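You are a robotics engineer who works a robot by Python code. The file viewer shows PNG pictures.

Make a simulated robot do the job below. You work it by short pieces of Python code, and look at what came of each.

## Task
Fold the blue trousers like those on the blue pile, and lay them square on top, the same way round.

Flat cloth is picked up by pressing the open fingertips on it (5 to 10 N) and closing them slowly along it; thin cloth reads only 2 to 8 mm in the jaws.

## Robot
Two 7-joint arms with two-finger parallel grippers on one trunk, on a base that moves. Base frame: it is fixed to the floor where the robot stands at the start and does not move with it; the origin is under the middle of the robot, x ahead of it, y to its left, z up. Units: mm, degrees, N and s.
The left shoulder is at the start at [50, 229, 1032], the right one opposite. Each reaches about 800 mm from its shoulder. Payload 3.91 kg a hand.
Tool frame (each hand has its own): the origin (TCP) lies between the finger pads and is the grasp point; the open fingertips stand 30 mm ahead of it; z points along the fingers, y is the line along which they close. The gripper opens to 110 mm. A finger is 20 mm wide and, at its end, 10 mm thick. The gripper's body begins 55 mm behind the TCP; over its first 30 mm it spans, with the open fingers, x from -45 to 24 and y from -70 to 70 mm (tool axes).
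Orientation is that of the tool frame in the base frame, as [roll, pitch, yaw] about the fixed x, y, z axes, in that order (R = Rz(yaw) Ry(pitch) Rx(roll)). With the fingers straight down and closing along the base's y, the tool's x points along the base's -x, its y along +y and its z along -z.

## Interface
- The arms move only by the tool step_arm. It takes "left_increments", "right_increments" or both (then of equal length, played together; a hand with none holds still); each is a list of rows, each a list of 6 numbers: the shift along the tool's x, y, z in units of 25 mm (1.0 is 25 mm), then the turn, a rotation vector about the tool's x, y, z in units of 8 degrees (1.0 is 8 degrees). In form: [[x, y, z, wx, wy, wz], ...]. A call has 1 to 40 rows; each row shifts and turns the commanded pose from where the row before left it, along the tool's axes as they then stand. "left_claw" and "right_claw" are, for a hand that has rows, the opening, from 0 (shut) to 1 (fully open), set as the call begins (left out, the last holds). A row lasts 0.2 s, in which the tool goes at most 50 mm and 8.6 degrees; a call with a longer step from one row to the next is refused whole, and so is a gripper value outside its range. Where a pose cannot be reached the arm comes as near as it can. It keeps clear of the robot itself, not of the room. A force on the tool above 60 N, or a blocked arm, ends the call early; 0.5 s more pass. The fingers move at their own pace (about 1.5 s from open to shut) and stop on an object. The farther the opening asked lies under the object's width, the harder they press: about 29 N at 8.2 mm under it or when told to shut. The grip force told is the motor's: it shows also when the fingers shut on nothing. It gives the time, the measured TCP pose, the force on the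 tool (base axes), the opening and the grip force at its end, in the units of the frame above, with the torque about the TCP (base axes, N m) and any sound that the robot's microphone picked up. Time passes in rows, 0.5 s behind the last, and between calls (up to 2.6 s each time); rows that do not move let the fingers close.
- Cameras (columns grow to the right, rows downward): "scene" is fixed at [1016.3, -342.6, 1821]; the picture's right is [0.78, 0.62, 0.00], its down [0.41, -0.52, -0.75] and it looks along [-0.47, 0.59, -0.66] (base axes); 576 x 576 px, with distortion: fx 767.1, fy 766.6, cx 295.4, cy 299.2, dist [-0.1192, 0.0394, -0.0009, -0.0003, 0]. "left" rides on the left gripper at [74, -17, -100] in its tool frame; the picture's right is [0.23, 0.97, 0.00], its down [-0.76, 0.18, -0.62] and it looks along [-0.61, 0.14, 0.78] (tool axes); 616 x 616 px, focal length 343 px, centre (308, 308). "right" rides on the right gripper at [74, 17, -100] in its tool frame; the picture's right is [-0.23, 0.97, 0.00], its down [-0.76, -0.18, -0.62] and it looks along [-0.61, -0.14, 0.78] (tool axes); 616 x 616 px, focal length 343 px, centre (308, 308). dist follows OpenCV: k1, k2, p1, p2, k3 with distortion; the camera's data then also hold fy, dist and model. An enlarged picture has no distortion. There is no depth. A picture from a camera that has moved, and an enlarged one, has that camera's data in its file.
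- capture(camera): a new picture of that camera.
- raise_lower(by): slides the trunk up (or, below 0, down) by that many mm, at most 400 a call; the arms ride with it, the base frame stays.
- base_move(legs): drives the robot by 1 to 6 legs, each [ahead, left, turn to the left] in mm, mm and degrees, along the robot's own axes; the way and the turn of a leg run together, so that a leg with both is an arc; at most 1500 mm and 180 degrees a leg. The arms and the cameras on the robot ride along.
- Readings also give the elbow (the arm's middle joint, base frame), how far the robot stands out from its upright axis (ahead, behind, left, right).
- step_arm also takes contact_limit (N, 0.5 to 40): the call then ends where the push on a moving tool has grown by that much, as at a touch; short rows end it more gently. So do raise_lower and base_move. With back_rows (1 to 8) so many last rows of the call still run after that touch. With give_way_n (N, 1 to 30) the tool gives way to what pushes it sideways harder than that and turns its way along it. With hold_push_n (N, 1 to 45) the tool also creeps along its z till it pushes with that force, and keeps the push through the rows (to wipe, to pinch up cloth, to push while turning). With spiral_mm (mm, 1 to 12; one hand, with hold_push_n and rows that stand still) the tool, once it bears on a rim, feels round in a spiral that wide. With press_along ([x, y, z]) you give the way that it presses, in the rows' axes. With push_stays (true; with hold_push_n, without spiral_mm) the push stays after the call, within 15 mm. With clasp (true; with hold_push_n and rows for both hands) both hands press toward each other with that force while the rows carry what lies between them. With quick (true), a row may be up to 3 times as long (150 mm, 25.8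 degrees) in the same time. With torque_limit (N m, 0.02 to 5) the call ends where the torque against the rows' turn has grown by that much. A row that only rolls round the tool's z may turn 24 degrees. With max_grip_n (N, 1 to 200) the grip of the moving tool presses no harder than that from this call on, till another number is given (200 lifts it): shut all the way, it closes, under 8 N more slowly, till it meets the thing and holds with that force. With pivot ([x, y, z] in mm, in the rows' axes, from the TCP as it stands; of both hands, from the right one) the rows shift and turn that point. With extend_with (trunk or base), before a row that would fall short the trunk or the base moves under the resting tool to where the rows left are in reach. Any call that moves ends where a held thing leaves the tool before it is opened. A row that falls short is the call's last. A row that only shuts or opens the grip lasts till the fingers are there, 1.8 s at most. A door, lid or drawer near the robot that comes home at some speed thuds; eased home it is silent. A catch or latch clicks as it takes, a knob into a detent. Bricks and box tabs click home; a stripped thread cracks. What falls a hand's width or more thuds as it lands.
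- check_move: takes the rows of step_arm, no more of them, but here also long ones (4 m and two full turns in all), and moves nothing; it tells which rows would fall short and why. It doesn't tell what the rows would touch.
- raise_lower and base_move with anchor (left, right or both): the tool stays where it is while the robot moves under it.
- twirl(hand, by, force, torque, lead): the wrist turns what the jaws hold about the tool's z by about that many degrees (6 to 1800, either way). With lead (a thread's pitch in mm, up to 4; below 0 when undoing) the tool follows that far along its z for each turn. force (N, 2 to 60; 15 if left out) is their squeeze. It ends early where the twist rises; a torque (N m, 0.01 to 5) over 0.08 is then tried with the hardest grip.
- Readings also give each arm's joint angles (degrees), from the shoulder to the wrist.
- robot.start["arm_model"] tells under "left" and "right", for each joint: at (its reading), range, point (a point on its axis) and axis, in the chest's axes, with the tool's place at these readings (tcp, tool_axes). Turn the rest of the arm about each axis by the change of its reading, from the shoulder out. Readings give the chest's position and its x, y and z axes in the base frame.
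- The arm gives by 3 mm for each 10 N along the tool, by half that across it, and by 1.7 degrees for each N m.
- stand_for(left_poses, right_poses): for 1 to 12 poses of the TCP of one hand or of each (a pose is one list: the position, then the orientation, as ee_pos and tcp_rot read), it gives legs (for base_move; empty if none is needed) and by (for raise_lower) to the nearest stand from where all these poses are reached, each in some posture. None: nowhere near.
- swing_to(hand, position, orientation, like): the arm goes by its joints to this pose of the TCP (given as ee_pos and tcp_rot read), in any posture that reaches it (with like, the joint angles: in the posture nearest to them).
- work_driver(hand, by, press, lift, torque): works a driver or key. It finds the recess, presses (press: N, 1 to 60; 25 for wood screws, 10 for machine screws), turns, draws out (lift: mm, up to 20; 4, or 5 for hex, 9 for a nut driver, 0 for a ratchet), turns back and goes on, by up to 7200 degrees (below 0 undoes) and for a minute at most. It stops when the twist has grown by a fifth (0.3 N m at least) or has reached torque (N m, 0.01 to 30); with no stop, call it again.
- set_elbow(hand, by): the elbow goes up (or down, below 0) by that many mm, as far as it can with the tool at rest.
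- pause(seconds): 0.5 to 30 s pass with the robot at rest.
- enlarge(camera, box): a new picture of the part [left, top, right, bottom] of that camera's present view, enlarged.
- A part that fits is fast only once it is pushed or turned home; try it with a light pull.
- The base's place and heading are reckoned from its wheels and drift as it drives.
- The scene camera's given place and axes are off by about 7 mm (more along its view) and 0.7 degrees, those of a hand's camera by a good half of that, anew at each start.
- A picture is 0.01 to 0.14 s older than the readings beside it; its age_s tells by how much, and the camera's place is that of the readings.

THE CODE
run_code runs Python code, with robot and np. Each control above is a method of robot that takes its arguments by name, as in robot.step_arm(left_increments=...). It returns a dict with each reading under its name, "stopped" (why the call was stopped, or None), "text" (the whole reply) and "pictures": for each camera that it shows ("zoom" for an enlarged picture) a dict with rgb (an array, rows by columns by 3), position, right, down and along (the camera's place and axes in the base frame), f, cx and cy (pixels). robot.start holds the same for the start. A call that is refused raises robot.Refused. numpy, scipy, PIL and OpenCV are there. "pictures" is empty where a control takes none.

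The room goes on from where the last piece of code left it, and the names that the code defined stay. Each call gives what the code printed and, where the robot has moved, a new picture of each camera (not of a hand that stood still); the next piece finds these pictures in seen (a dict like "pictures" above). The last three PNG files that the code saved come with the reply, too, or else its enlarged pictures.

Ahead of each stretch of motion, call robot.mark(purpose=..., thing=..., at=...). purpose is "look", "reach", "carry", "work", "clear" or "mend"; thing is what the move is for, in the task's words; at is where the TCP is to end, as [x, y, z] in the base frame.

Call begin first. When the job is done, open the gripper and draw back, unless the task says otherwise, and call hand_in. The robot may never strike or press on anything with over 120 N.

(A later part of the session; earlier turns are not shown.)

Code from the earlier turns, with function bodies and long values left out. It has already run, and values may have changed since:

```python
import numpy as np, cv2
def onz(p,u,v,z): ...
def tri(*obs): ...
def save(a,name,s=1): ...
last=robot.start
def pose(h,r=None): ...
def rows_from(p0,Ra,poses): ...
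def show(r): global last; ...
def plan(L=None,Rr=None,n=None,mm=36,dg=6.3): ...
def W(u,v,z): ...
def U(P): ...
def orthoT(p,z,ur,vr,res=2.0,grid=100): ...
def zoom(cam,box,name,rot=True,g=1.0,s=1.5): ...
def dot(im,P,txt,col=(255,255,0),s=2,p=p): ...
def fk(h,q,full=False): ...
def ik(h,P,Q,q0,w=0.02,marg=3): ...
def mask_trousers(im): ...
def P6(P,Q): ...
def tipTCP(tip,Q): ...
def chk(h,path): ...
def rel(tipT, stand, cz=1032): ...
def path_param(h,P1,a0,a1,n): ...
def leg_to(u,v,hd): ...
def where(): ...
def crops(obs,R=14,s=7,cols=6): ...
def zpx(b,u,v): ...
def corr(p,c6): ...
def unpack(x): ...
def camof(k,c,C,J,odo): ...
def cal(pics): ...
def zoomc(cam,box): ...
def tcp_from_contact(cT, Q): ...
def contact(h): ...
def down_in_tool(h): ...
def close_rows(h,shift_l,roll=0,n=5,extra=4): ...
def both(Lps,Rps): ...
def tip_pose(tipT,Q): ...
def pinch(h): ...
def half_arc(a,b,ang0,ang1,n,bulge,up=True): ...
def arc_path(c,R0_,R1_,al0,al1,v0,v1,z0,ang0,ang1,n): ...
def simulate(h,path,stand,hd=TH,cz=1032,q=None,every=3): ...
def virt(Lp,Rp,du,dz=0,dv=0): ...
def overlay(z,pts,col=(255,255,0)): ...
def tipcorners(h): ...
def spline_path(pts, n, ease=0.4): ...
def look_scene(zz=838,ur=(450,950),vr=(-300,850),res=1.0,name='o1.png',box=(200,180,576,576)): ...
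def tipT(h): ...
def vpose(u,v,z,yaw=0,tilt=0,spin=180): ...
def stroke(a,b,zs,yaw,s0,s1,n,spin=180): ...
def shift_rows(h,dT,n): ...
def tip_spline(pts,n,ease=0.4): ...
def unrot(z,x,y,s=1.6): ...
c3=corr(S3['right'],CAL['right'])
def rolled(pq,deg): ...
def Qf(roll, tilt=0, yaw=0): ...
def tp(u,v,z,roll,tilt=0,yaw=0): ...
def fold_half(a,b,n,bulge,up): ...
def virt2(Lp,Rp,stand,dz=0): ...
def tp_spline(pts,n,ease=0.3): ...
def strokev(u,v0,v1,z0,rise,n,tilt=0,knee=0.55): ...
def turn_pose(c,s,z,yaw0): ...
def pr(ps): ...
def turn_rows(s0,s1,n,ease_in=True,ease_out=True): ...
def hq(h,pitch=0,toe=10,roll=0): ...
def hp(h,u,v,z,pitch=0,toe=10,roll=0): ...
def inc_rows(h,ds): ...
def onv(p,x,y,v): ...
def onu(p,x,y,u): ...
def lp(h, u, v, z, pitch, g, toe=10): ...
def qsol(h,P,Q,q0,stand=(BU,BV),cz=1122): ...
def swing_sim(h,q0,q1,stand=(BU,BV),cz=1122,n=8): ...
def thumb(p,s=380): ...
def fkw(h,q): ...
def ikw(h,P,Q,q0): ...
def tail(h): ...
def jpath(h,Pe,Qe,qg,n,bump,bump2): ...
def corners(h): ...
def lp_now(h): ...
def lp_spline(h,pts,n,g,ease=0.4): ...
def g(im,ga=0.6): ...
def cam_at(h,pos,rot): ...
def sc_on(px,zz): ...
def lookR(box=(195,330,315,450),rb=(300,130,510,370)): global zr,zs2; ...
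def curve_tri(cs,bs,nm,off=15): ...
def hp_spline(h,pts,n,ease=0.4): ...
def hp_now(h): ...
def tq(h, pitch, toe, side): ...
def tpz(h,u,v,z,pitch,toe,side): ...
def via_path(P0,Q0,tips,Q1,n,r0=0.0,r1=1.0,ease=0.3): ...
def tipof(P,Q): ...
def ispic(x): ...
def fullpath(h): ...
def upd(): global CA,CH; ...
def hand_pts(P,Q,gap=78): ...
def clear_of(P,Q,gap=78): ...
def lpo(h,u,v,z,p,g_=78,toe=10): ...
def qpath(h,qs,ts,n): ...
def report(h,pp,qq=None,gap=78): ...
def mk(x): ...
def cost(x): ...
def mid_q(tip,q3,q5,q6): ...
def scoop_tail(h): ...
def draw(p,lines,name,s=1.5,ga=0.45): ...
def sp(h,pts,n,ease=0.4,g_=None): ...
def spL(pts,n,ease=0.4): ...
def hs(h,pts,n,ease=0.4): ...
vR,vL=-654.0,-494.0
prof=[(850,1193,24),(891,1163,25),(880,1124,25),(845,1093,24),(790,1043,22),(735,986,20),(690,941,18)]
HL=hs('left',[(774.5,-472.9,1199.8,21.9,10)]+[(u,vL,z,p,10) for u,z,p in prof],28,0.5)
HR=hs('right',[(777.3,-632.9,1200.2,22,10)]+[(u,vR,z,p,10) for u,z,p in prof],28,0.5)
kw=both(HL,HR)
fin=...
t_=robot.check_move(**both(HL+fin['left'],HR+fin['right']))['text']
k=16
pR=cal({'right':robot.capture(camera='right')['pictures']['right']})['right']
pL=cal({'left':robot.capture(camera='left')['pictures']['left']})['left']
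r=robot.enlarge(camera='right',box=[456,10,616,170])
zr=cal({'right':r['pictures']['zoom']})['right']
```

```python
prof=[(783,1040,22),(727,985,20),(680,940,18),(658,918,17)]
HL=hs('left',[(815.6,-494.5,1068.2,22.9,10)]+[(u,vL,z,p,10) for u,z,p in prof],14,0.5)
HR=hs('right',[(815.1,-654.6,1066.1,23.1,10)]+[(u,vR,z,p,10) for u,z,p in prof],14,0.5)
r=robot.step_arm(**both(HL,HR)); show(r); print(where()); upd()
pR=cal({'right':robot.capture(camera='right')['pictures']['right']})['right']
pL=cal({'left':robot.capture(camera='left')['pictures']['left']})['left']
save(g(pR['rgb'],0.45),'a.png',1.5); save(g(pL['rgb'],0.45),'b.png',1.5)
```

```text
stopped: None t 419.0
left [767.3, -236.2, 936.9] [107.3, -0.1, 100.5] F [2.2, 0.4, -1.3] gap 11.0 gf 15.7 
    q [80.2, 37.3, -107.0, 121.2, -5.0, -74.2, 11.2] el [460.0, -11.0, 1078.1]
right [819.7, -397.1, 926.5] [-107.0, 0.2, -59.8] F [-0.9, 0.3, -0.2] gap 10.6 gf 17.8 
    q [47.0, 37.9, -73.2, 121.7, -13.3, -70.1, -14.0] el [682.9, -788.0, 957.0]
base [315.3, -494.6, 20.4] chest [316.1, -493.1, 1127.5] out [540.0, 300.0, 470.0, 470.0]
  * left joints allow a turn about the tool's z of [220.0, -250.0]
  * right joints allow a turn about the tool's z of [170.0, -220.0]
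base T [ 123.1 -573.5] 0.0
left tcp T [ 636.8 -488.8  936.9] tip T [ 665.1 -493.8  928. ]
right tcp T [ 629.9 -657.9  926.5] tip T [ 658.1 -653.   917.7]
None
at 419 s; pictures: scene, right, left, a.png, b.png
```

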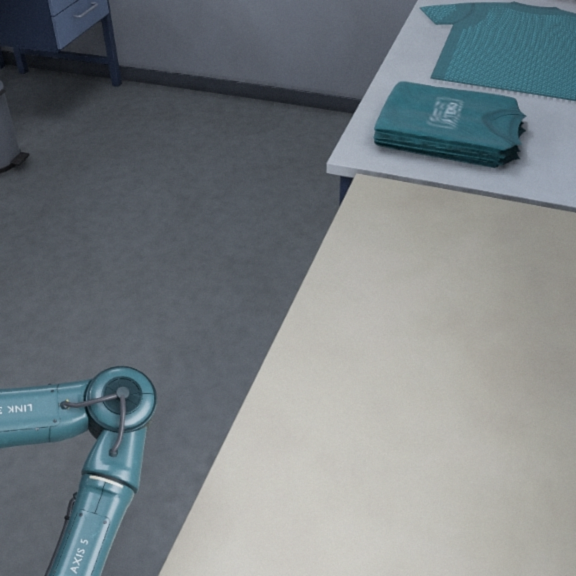

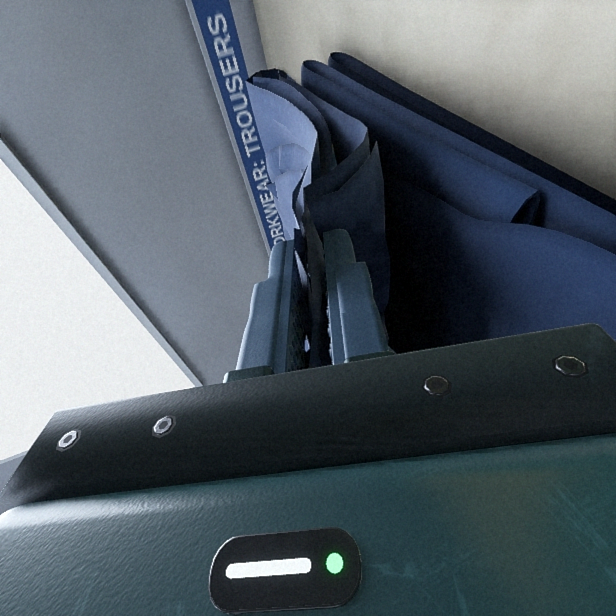

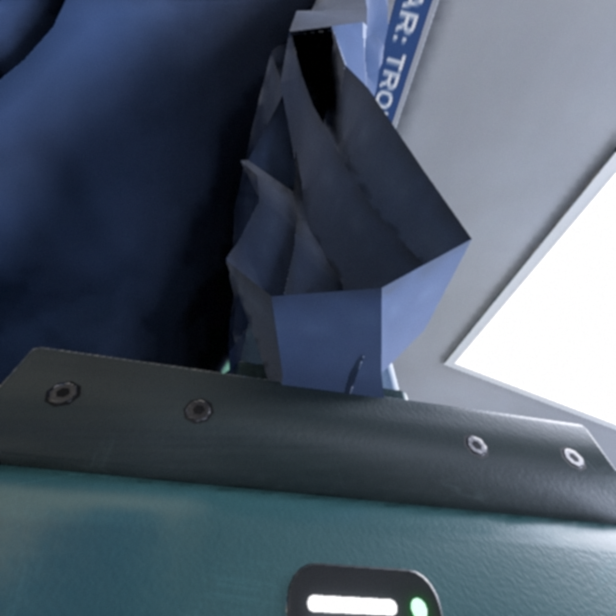

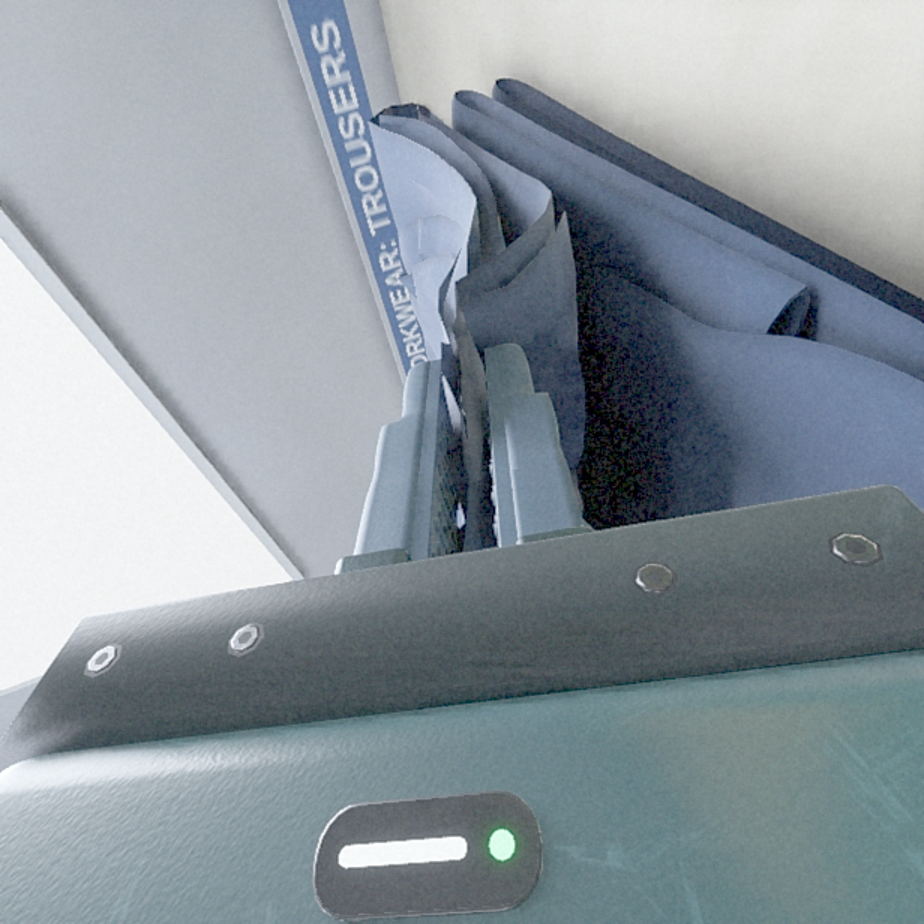

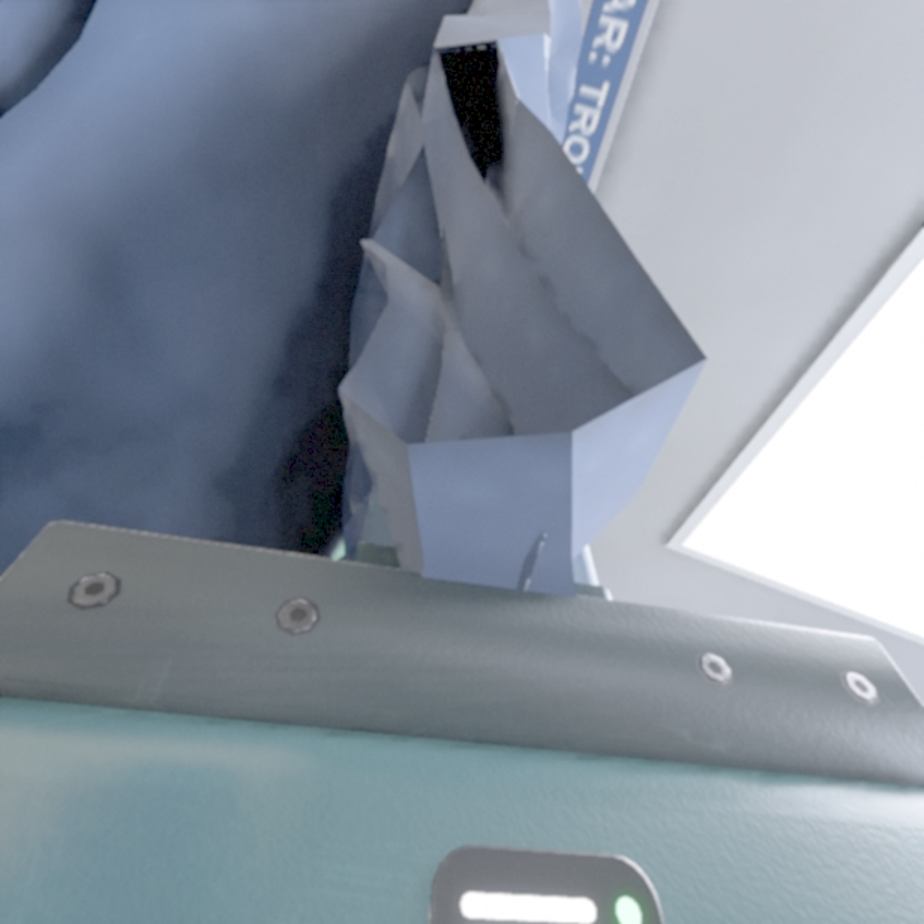

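```python
print(U(np.array(pR['position'])))
for nm,px,zs_ in [('pile hem end top',(806,286),(848,853,858)),('pile top garment far corner',(460,93),(848,853,858)),('pile low garment far corner',(503,80),(830,835,840)),('pile right low edge',(924,292),(824,828)),('pile right low edge',(700,190),(824,828)),('my far fold',(400,104),(868,874,880)),('my edge',(550,190),(862,866,870)),('my edge',(500,160),(862,866,870))]:
    print(nm,[np.round(U(onz(pR,px[0]/1.5,px[1]/1.5,z))) for z in zs_])
for z in (852,857,862): print('c3 notch',np.round(U(onz(c3,532/1.4,161/1.4,z))))
pR_a=pR
r=robot.enlarge(camera='right',box=[230,30,410,210]); save(g(r['pictures']['zoom']['rgb'],0.4),'z1.png',1.4)
```

```text
[ 545.3 -745.9  942.3]
pile hem end top [array([ 623., -675.,  848.]), array([ 619., -678.,  853.]), array([ 615., -682.,  858.])]
pile top garment far corner [array([ 863., -674.,  848.]), array([ 846., -677.,  853.]), array([ 829., -681.,  858.])]
pile low garment far corner [array([ 845., -678.,  830.]), array([ 831., -681.,  835.]), array([ 818., -684.,  840.])]
pile right low edge [array([ 614., -669.,  824.]), array([ 612., -671.,  828.])]
pile right low edge [array([ 692., -667.,  824.]), array([ 687., -670.,  828.])]
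my far fold [array([ 932., -662.,  868.]), array([ 901., -669.,  874.]), array([ 870., -676.,  880.])]
my edge [array([ 724., -669.,  862.]), array([ 715., -673.,  866.]), array([ 706., -677.,  870.])]
my edge [array([ 773., -667.,  862.]), array([ 761., -671.,  866.]), array([ 750., -675.,  870.])]
c3 notch [ 633. -651.  852.]
c3 notch [ 630. -649.  857.]
c3 notch [ 628. -647.  862.]
at 419 s; pictures: z1.png
```

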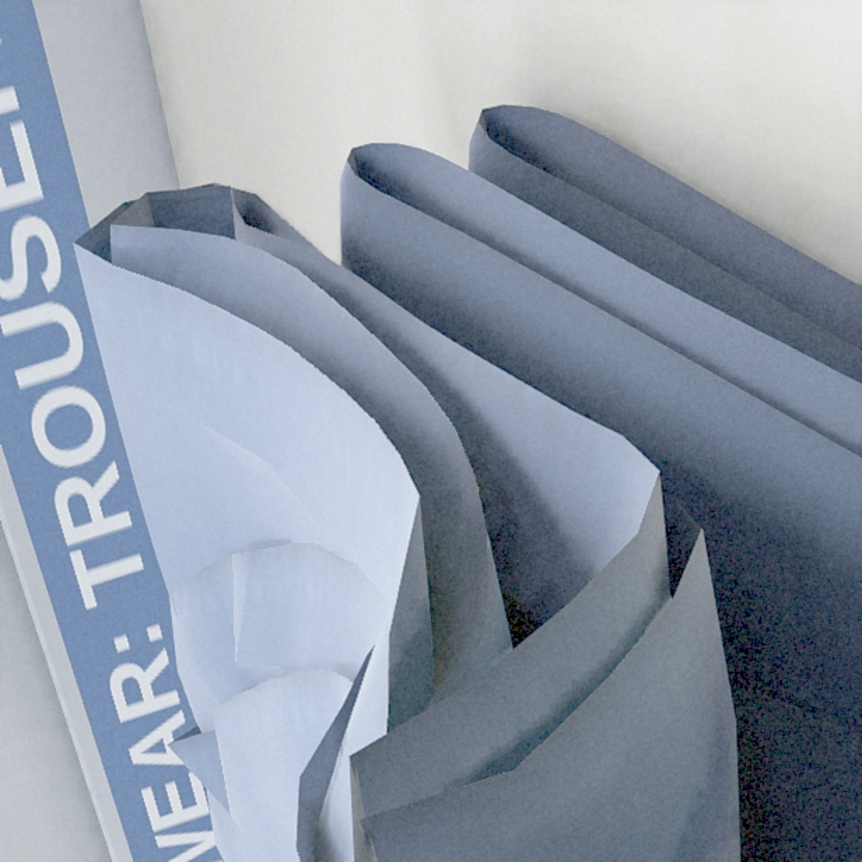

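```python
prof=[(640,899,19),(622,885,20)]
HL=hs('left',[(658.1,-493.8,918.5,17.3,10)]+[(u,vL-3,z,p,10) for u,z,p in prof],6,0.6)
HR=hs('right',[(658.1,-653,917.7,17,10)]+[(u,vR-3,z,p,10) for u,z,p in prof],6,0.6)
r=robot.step_arm(**both(HL,HR)); show(r); print(where()); upd()
pR=cal({'right':robot.capture(camera='right')['pictures']['right']})['right']
save(g(pR['rgb'],0.45),'a.png',1.5)
```

```text
stopped: None t 420.7
left [734.8, -251.3, 904.3] [109.8, 0.1, 100.2] F [3.2, 0.6, -0.9] gap 11.0 gf 16.1 
    q [75.4, 36.9, -108.9, 124.6, -8.6, -78.5, 12.2] el [457.1, -13.9, 1056.0]
right [789.7, -413.0, 899.1] [-110.0, 0.0, -59.8] F [3.0, 2.7, 7.3] gap 10.6 gf 17.6 
    q [42.4, 39.6, -75.0, 125.6, -15.8, -72.7, -13.2] el [668.1, -801.0, 945.0]
base [315.3, -494.6, 20.4] chest [316.1, -493.0, 1127.6] out [510.0, 300.0, 470.0, 480.0]
  * left joints allow a turn about the tool's z of [220.0, -240.0]
  * right joints allow a turn about the tool's z of [180.0, -220.0]
base T [ 123.1 -573.5] 0.0
left tcp T [ 601.1 -491.7  904.3] tip T [ 628.9 -496.7  894.1]
right tcp T [ 596.2 -662.4  899.1] tip T [ 624.  -657.6  888.8]
None
at 421 s; pictures: scene, right, left, a.png
```

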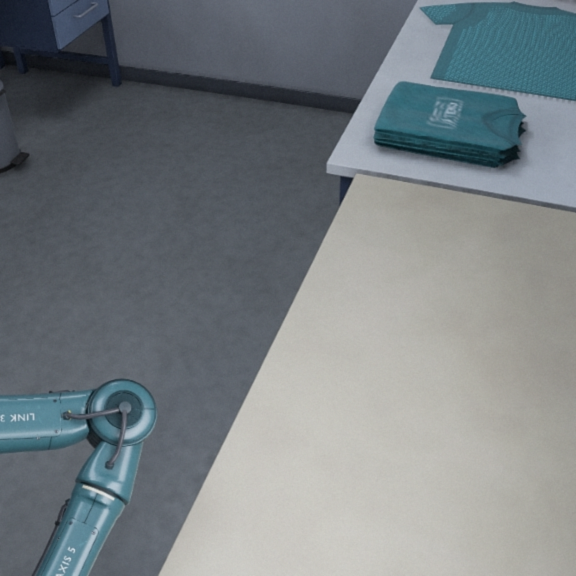

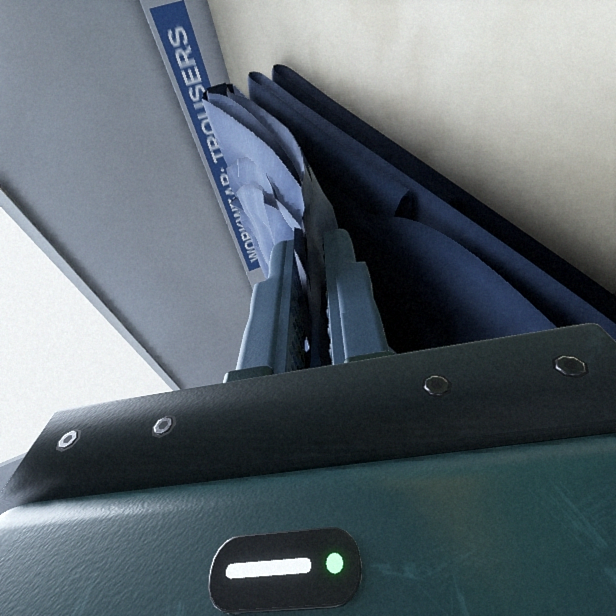

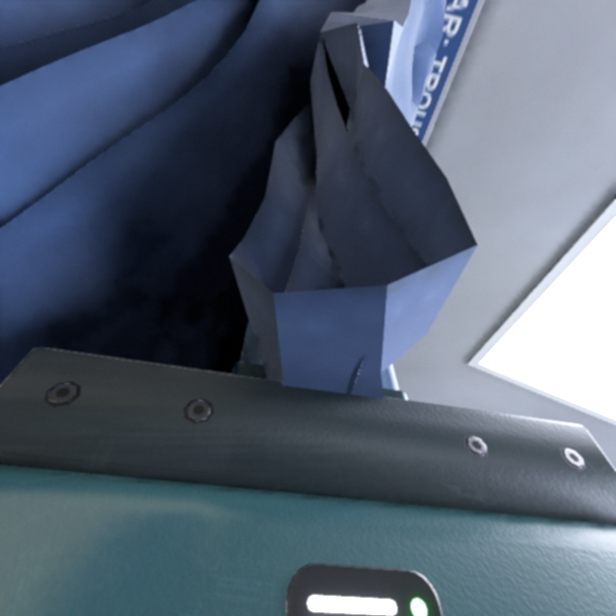

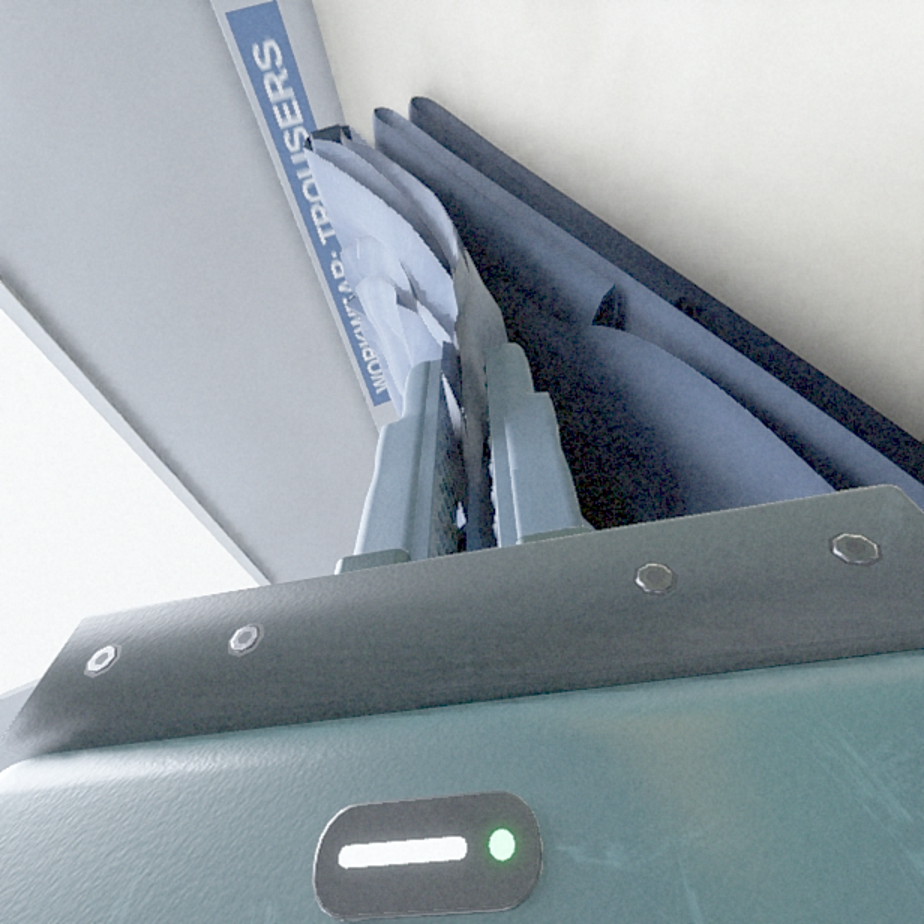

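```python
F=np.array(last['right_force'])-np.array([-0.9,0.3,-0.2]); T=np.array(last['right_wrist_torque']); print(F,T,last['left_wrist_torque'])
PR,QR=pose('right')
Ft=QR.T@F; Tt=QR.T@T; print('tool',np.round(Ft,1),np.round(Tt,2))
r0=np.cross(Ft,Tt)/Ft.dot(Ft)*1000; d=Ft/np.linalg.norm(Ft)
for s in (-80,-60,-40,-20,0,20,40): print(np.round(r0+s*d), np.round(U(PR+QR@(r0+s*d))))
```

```text
[3.9 2.4 7.5] [-0.1  0.4 -0.1] [0.03, 0.03, 0.07]
tool [-0.1 -8.6  1.7] [-0.4  0.1  0.2]
[-20.  70. -58.] [ 515. -656.  853.]
[-20.  51. -54.] [ 526. -654.  870.]
[-21.  31. -50.] [ 536. -652.  887.]
[-21.  11. -46.] [ 546. -650.  904.]
[-21.  -8. -42.] [ 556. -648.  921.]
[-21. -28. -38.] [ 566. -646.  938.]
[-22. -47. -34.] [ 577. -644.  955.]
at 421 s; pictures: none, as the robot has not moved
```

```python
robot.mark(purpose='clear',thing='blue trousers',at=[float(x) for x in W(515,-738,925)])
dr=[(0,0,14),(-1,-1,7),(-2,-4,1),(-5,-10,0),(-8,-14,-1),(-10,-15,-1),(-12,-14,0),(-14,-10,3),(-14,-6,6),(-10,-2,6)]
r=robot.step_arm(right_increments=inc_rows('right',dr),right_claw=0.4); show(r); print(where()); upd()
pR=cal({'right':robot.capture(camera='right')['pictures']['right']})['right']
pL=cal({'left':robot.capture(camera='left')['pictures']['left']})['left']
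save(g(pR['rgb'],0.45),'a.png',1.5); save(g(pL['rgb'],0.45),'b.png',1.2)
```

```text
stopped: None t 423.0
left [734.9, -251.3, 904.6] [110.0, 0.0, 100.3] F [2.4, 0.7, 0.8] gap 11.0 gf 15.2 
    q [75.5, 36.9, -108.8, 124.6, -8.1, -78.5, 12.1] el [457.1, -13.9, 1056.0]
right [751.3, -506.9, 924.9] [-110.0, 0.1, -59.4] F [-0.3, 0.0, 0.1] gap 43.4 gf 0.1 
    q [37.4, 60.4, -74.2, 144.0, -17.8, -71.0, -8.7] el [634.1, -896.1, 994.9]
base [315.3, -494.6, 20.4] chest [316.0, -493.2, 1127.5] out [510.0, 300.0, 470.0, 550.0]
  * right hand out of reach, approached as far as the arm can row 10 (row 10: joint 4 at its end (1 is at the shoulder); short by 10.0 mm and 0.0 degrees)
  * right joints allow a turn about the tool's z of [260.0, -200.0]
base T [ 123.1 -573.5] 0.0
left tcp T [ 601.2 -491.7  904.6] tip T [ 629.  -496.6  894.3]
right tcp T [ 527.5 -737.   924.9] tip T [ 555.2 -732.   914.6]
None
at 423 s; pictures: scene, right, a.png, b.png
```

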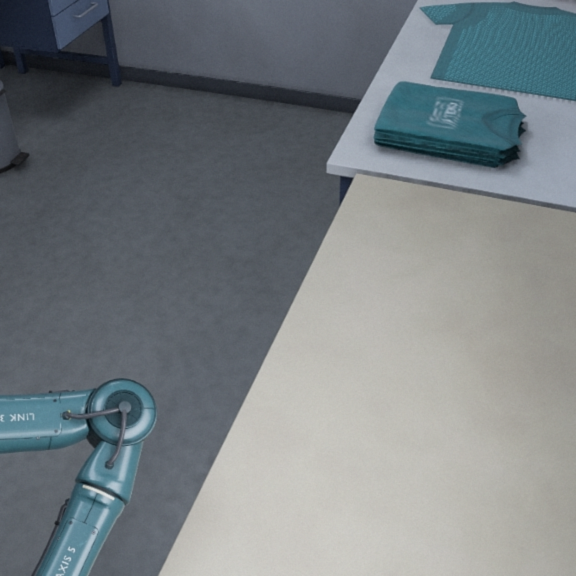

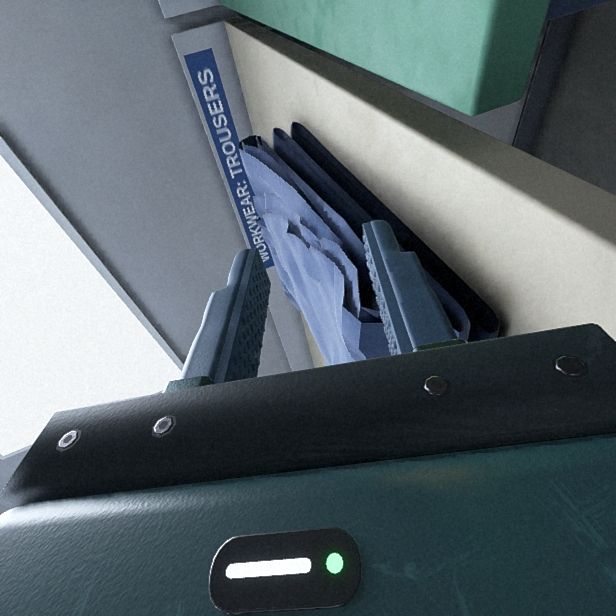

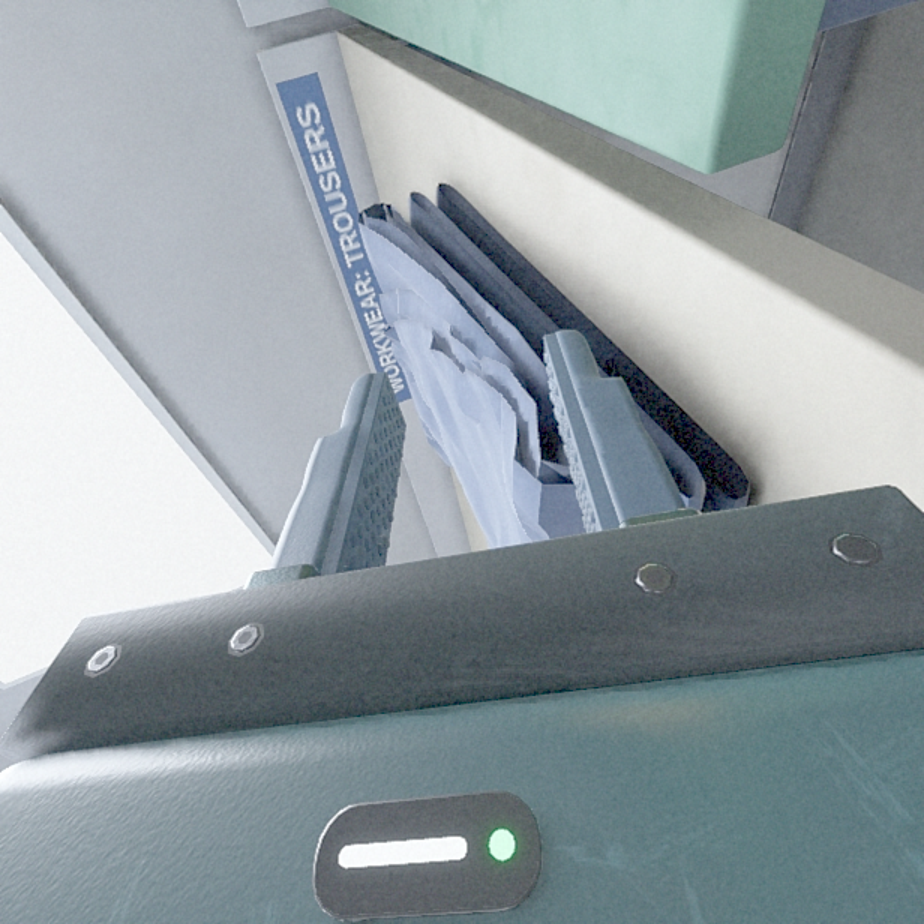

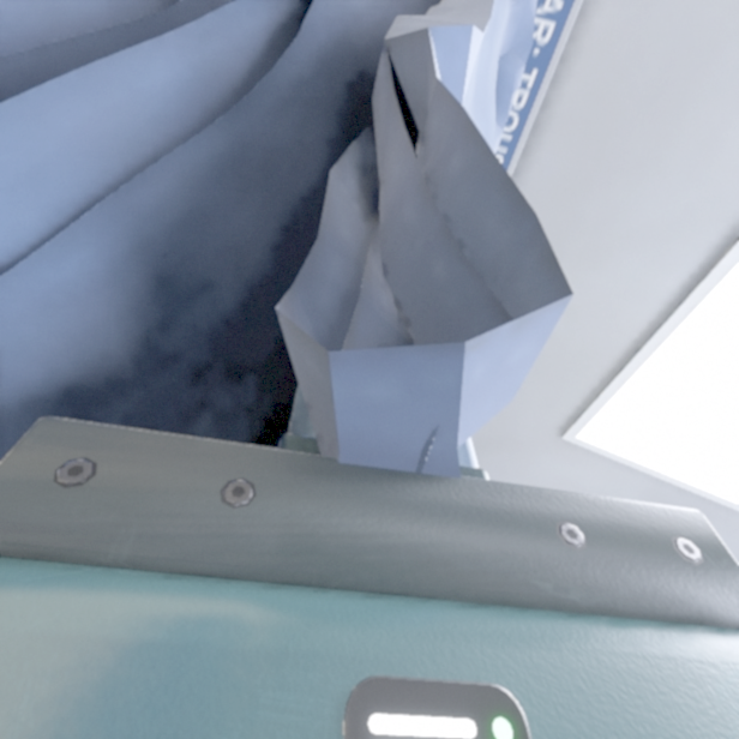

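```python
dl=[(0,0,11),(0,0,8),(0,0,1),(-4,1,0),(-12,2,0),(-20,4,0),(-24,5,0),(-22,5,1),(-14,4,3),(-6,2,4)]
print(robot.check_move(left_increments=inc_rows('left',dl))['text'][:600])
r=robot.enlarge(camera='right',box=[220,100,520,400]); zr=cal({'right':r['pictures']['zoom']})['right']; save(g(zr['rgb'],0.45),'z1.png',1.5)
```

```text
left hand would fall short: row 10 (row 10: joint 4 at its end (1 is at the shoulder); short by 8.0 mm and 0.0 degrees; the last pose is in reach with the trunk moved by 50.0 mm; with extend_with the robot looks for a place from which the rows are in reach)
at 423 s; pictures: scene, z1.png
```

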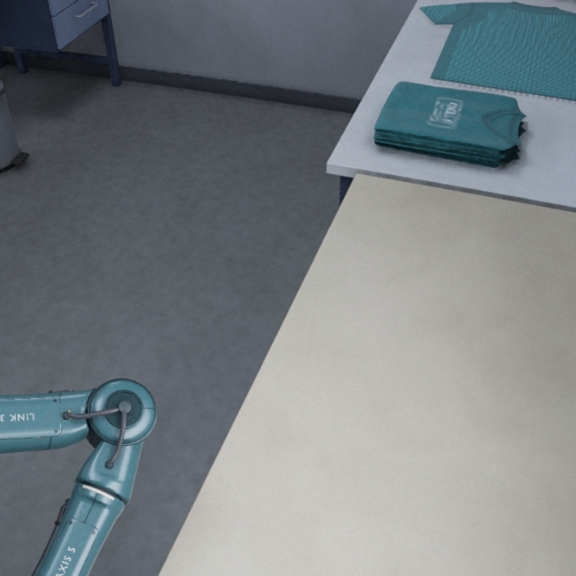

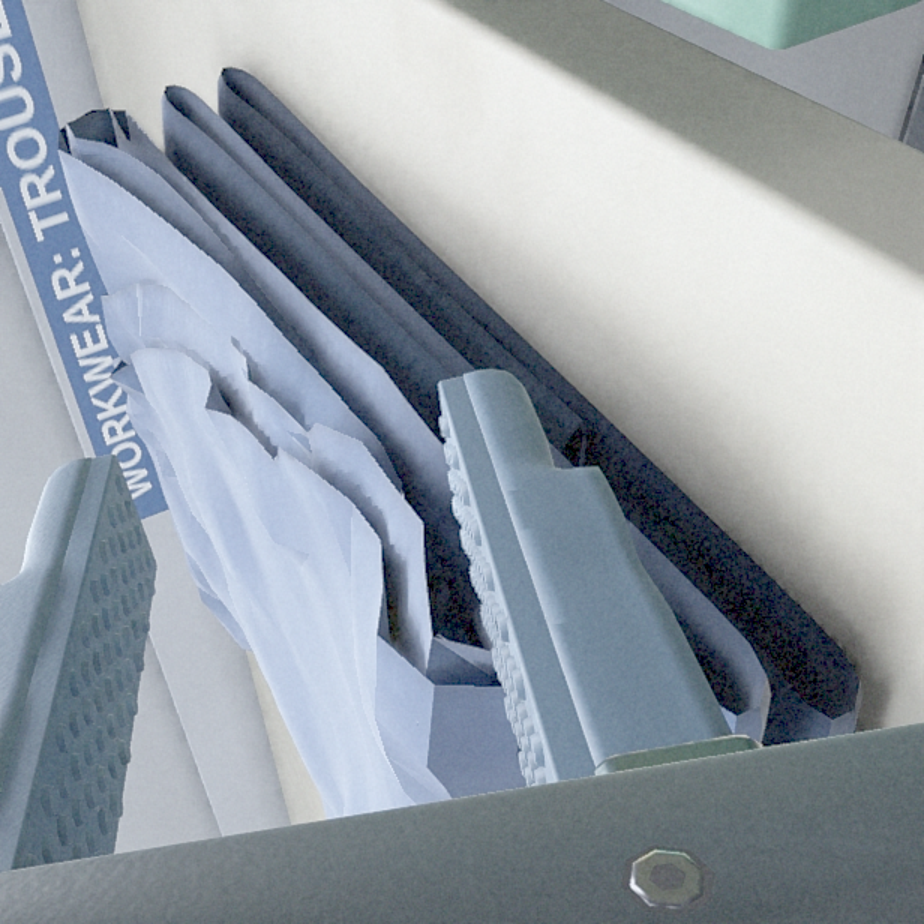

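```python
print(U(np.array(zr['position'])))
for nm,px,vs_ in [('pile top near fold',(767,690),(-672,-682)),('pile low near fold',(858,690),(-660,-670)),('my fold corner',(433,638),(-650,-665,-680)),('my fold corner',(492,650),(-650,-665,-680)),('my fold',(433,685),(-650,-665,-680)),('my top',(378,640),(-650,-665,-680)),('my far fold',(100,110),(-660,-672,-680)),('pile far fold',(173,87),(-672,-678))]:
    print(nm,[np.round(onv(zr,px[0]/1.5,px[1]/1.5,vv)) for vv in vs_])
for nm,a,b in [('pile far fold',(173,87),(460,93)),('low far fold',(230,68),(503,80))]:
    t=tri((zr,a[0]/1.5,a[1]/1.5),(pR_a,b[0]/1.5,b[1]/1.5)); print(nm,np.round(U(t[0])),t[1])
```

```text
[ 444.2 -825.2  946. ]
pile top near fold [array([ 527., -672.,  848.]), array([ 522., -682.,  854.])]
pile low near fold [array([ 526., -660.,  827.]), array([ 521., -670.,  834.])]
my fold corner [array([ 584., -650.,  883.]), array([ 572., -665.,  889.]), array([ 560., -680.,  894.])]
my fold corner [array([ 575., -650.,  874.]), array([ 564., -665.,  880.]), array([ 553., -680.,  886.])]
my fold [array([ 573., -650.,  889.]), array([ 562., -665.,  894.]), array([ 551., -680.,  899.])]
my top [array([ 590., -650.,  894.]), array([ 577., -665.,  898.]), array([ 565., -680.,  903.])]
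my far fold [array([ 901., -660.,  869.]), array([ 868., -672.,  875.]), array([ 846., -680.,  879.])]
pile far fold [array([ 866., -672.,  845.]), array([ 850., -678.,  849.])]
pile far fold [ 866. -672.  846.] [0.9, 0.9]
low far fold [ 864. -673.  822.] [0.3, 0.3]
at 423 s; pictures: none, as the robot has not moved
```

```python
robot.mark(purpose='clear',thing='blue trousers',at=[float(x) for x in W(470,-490,925)])
r=robot.step_arm(left_increments=inc_rows('left',[(0,0,11),(0,0,8),(0,0,0)]),left_claw=0.42); show(r)
r=robot.base_move(legs=[[-135,0,0]]); show(r); print(where()); upd()
pR=cal({'right':robot.capture(camera='right')['pictures']['right']})['right']
pL=cal({'left':robot.capture(camera='left')['pictures']['left']})['left']
save(g(pR['rgb'],0.45),'a.png',1.5); save(g(pL['rgb'],0.45),'b.png',1.5)
```

```text
stopped: None t 424.4
left [734.5, -251.1, 922.7] [109.9, 0.0, 100.2] F [1.5, 0.0, -0.5] gap 46.2 gf 0.3 
    q [78.2, 37.3, -108.4, 126.5, -5.3, -79.2, 11.4] el [457.9, -12.1, 1069.1]
right [751.4, -506.7, 924.8] [-110.0, 0.0, -59.4] F [-0.6, 0.0, 0.2] gap 43.4 gf 0.2 
    q [37.3, 60.3, -74.3, 143.9, -17.9, -71.0, -8.7] el [634.0, -895.9, 996.0]
base [315.3, -494.7, 20.4] chest [315.9, -493.2, 1128.1] out [520.0, 300.0, 470.0, 550.0]
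  * left joints allow a turn about the tool's z of [220.0, -240.0]
stopped: None t 425.9
left [611.9, -298.0, 922.9] [109.9, 0.0, 100.0] F [1.1, -0.2, 0.1] gap 46.1 gf 0.2 
    q [78.2, 37.3, -108.4, 126.5, -5.3, -79.1, 11.4] el [335.9, -57.0, 1069.1]
right [628.2, -553.5, 925.0] [-109.9, 0.0, -59.6] F [-0.7, 0.1, 0.1] gap 43.4 gf 0.1 
    q [37.3, 60.3, -74.3, 143.8, -17.9, -71.0, -8.7] el [509.0, -942.0, 995.8]
base [195.4, -539.3, 20.1] chest [192.4, -538.7, 1127.9] out [520.0, 300.0, 470.0, 550.0]
base T [  -4.8 -573.6] -0.3
left tcp T [ 469.6 -492.6  922.9] tip T [ 497.4 -497.7  912.7]
right tcp T [ 395.9 -737.8  925. ] tip T [ 423.6 -732.9  914.8]
None
at 426 s; pictures: scene, right, left, a.png, b.png
```

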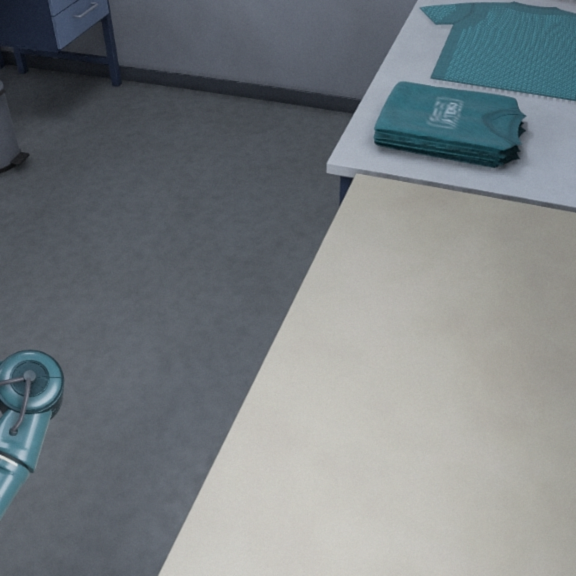

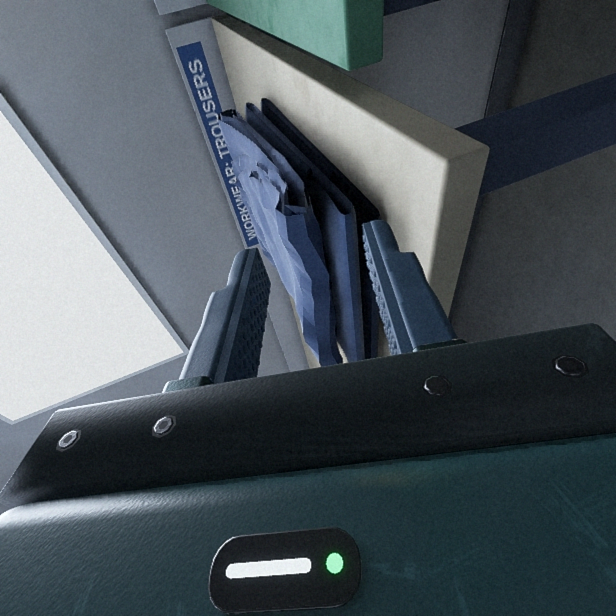

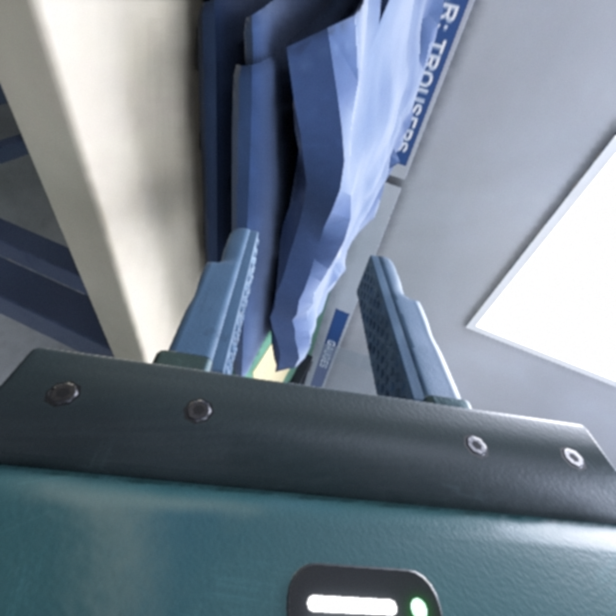

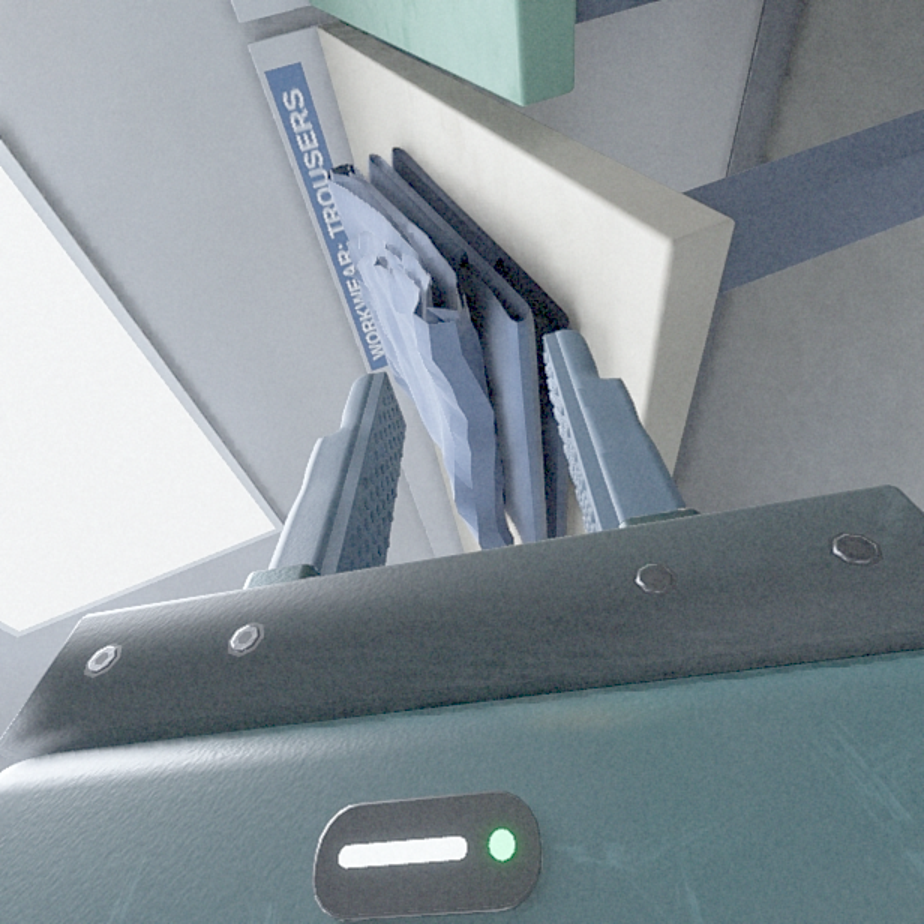

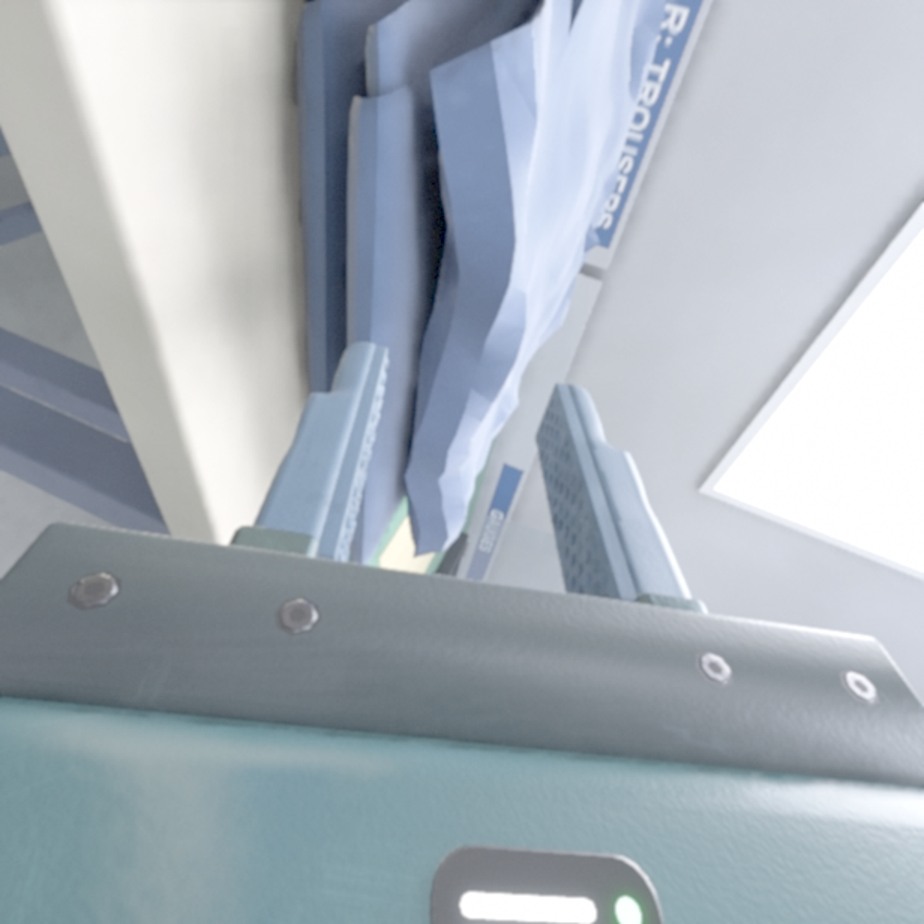

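```python
PL,QL=pose('left'); PR,QR=pose('right')
Lp=via_path(PL,QL,[(510,-485,990),(570,-462,1090),(615,-452,1130)],hq('left',66,0),12)
Rp=via_path(PR,QR,[(470,-700,990),(555,-650,1085),(610,-640,1122)],hq('right',66,0),12)
kw=both(Lp,Rp); t_=robot.check_move(**kw)['text']; print(t_[:500])
if t_.startswith('every row'):
    robot.mark(purpose='look',thing='blue pile',at=[float(x) for x in Rp[-1][0]])
    r=robot.step_arm(**kw,left_claw=0.8,right_claw=0.8); show(r); print(where()); upd()
    pR=cal({'right':robot.capture(camera='right')['pictures']['right']})['right']
    pL=cal({'left':robot.capture(camera='left')['pictures']['left']})['left']
    a=orthoT(pR,875,(480,960),(-740,-340),res=0.6,grid=50); b=orthoT(pL,884,(487,967),(-740,-340),res=0.6,grid=50)
    save(np.hstack([g(b),g(a)]),'m.png',1)
```

```text
right hand would fall short: row 1 (row 1: joint 4 at its end (1 is at the shoulder); short by 10.0 mm and 1.0 degrees; another posture of the arm reaches the last pose; with extend_with the robot looks for a place from which the rows are in reach)
at 426 s; pictures: scene
```

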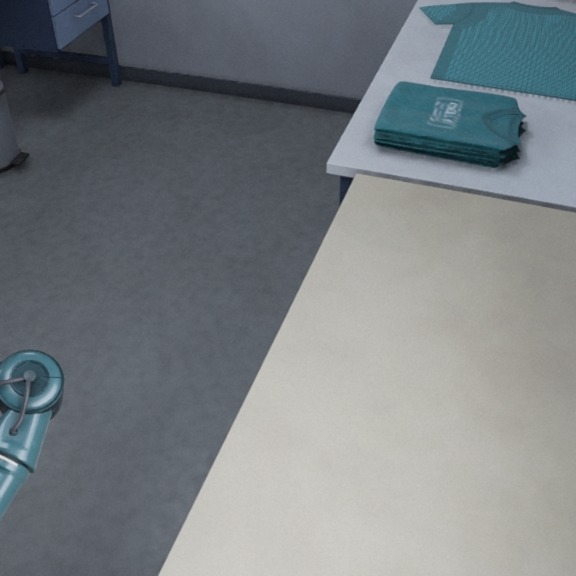

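```python
Rp=via_path(PR,QR,[(475,-724,940),(540,-682,1025),(610,-640,1122)],hq('right',66,0),12)
kw=both(Lp,Rp); t_=robot.check_move(**kw)['text']; print(t_[:500])
if t_.startswith('every row'):
    robot.mark(purpose='look',thing='blue pile',at=[float(x) for x in Rp[-1][0]])
    r=robot.step_arm(**kw,left_claw=0.8,right_claw=0.8); show(r); print(where()); upd()
    pR=cal({'right':robot.capture(camera='right')['pictures']['right']})['right']
    pL=cal({'left':robot.capture(camera='left')['pictures']['left']})['left']
    a=orthoT(pR,875,(480,960),(-740,-340),res=0.6,grid=50); b=orthoT(pL,884,(487,967),(-740,-340),res=0.6,grid=50)
    save(np.hstack([g(b),g(a)]),'m.png',1)
```

```text
every row is in reach
stopped: None t 429.3
left [722.7, -212.7, 1156.9] [156.1, 0.1, 110.4] F [0.9, 0.0, -0.4] gap 88.6 gf 0.0 
    q [109.1, 20.3, -83.1, 65.0, 83.8, -92.8, -45.4] el [392.0, -126.1, 1227.0]
right [783.1, -391.5, 1149.4] [-156.0, -0.2, -69.5] F [-0.2, 0.1, 0.2] gap 88.0 gf 0.1 
    q [95.3, 8.3, -57.1, 62.7, 58.5, -106.1, -46.0] el [616.0, -656.9, 1166.0]
base [191.3, -541.4, 20.2] chest [191.9, -538.7, 1127.0] out [680.0, 300.0, 380.0, 330.0]
  * left joints allow a turn about the tool's z of [120.0, -220.0]
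  * right joints allow a turn about the tool's z of [220.0, -130.0]
base T [  -9.4 -574.1] -0.2
left tcp T [ 603.2 -451.3 1156.9] tip T [ 615.4 -451.3 1129.5]
right tcp T [ 597.5 -639.9 1149.4] tip T [ 609.7 -640.  1122. ]
None
at 429 s; pictures: scene, right, left, m.png
```

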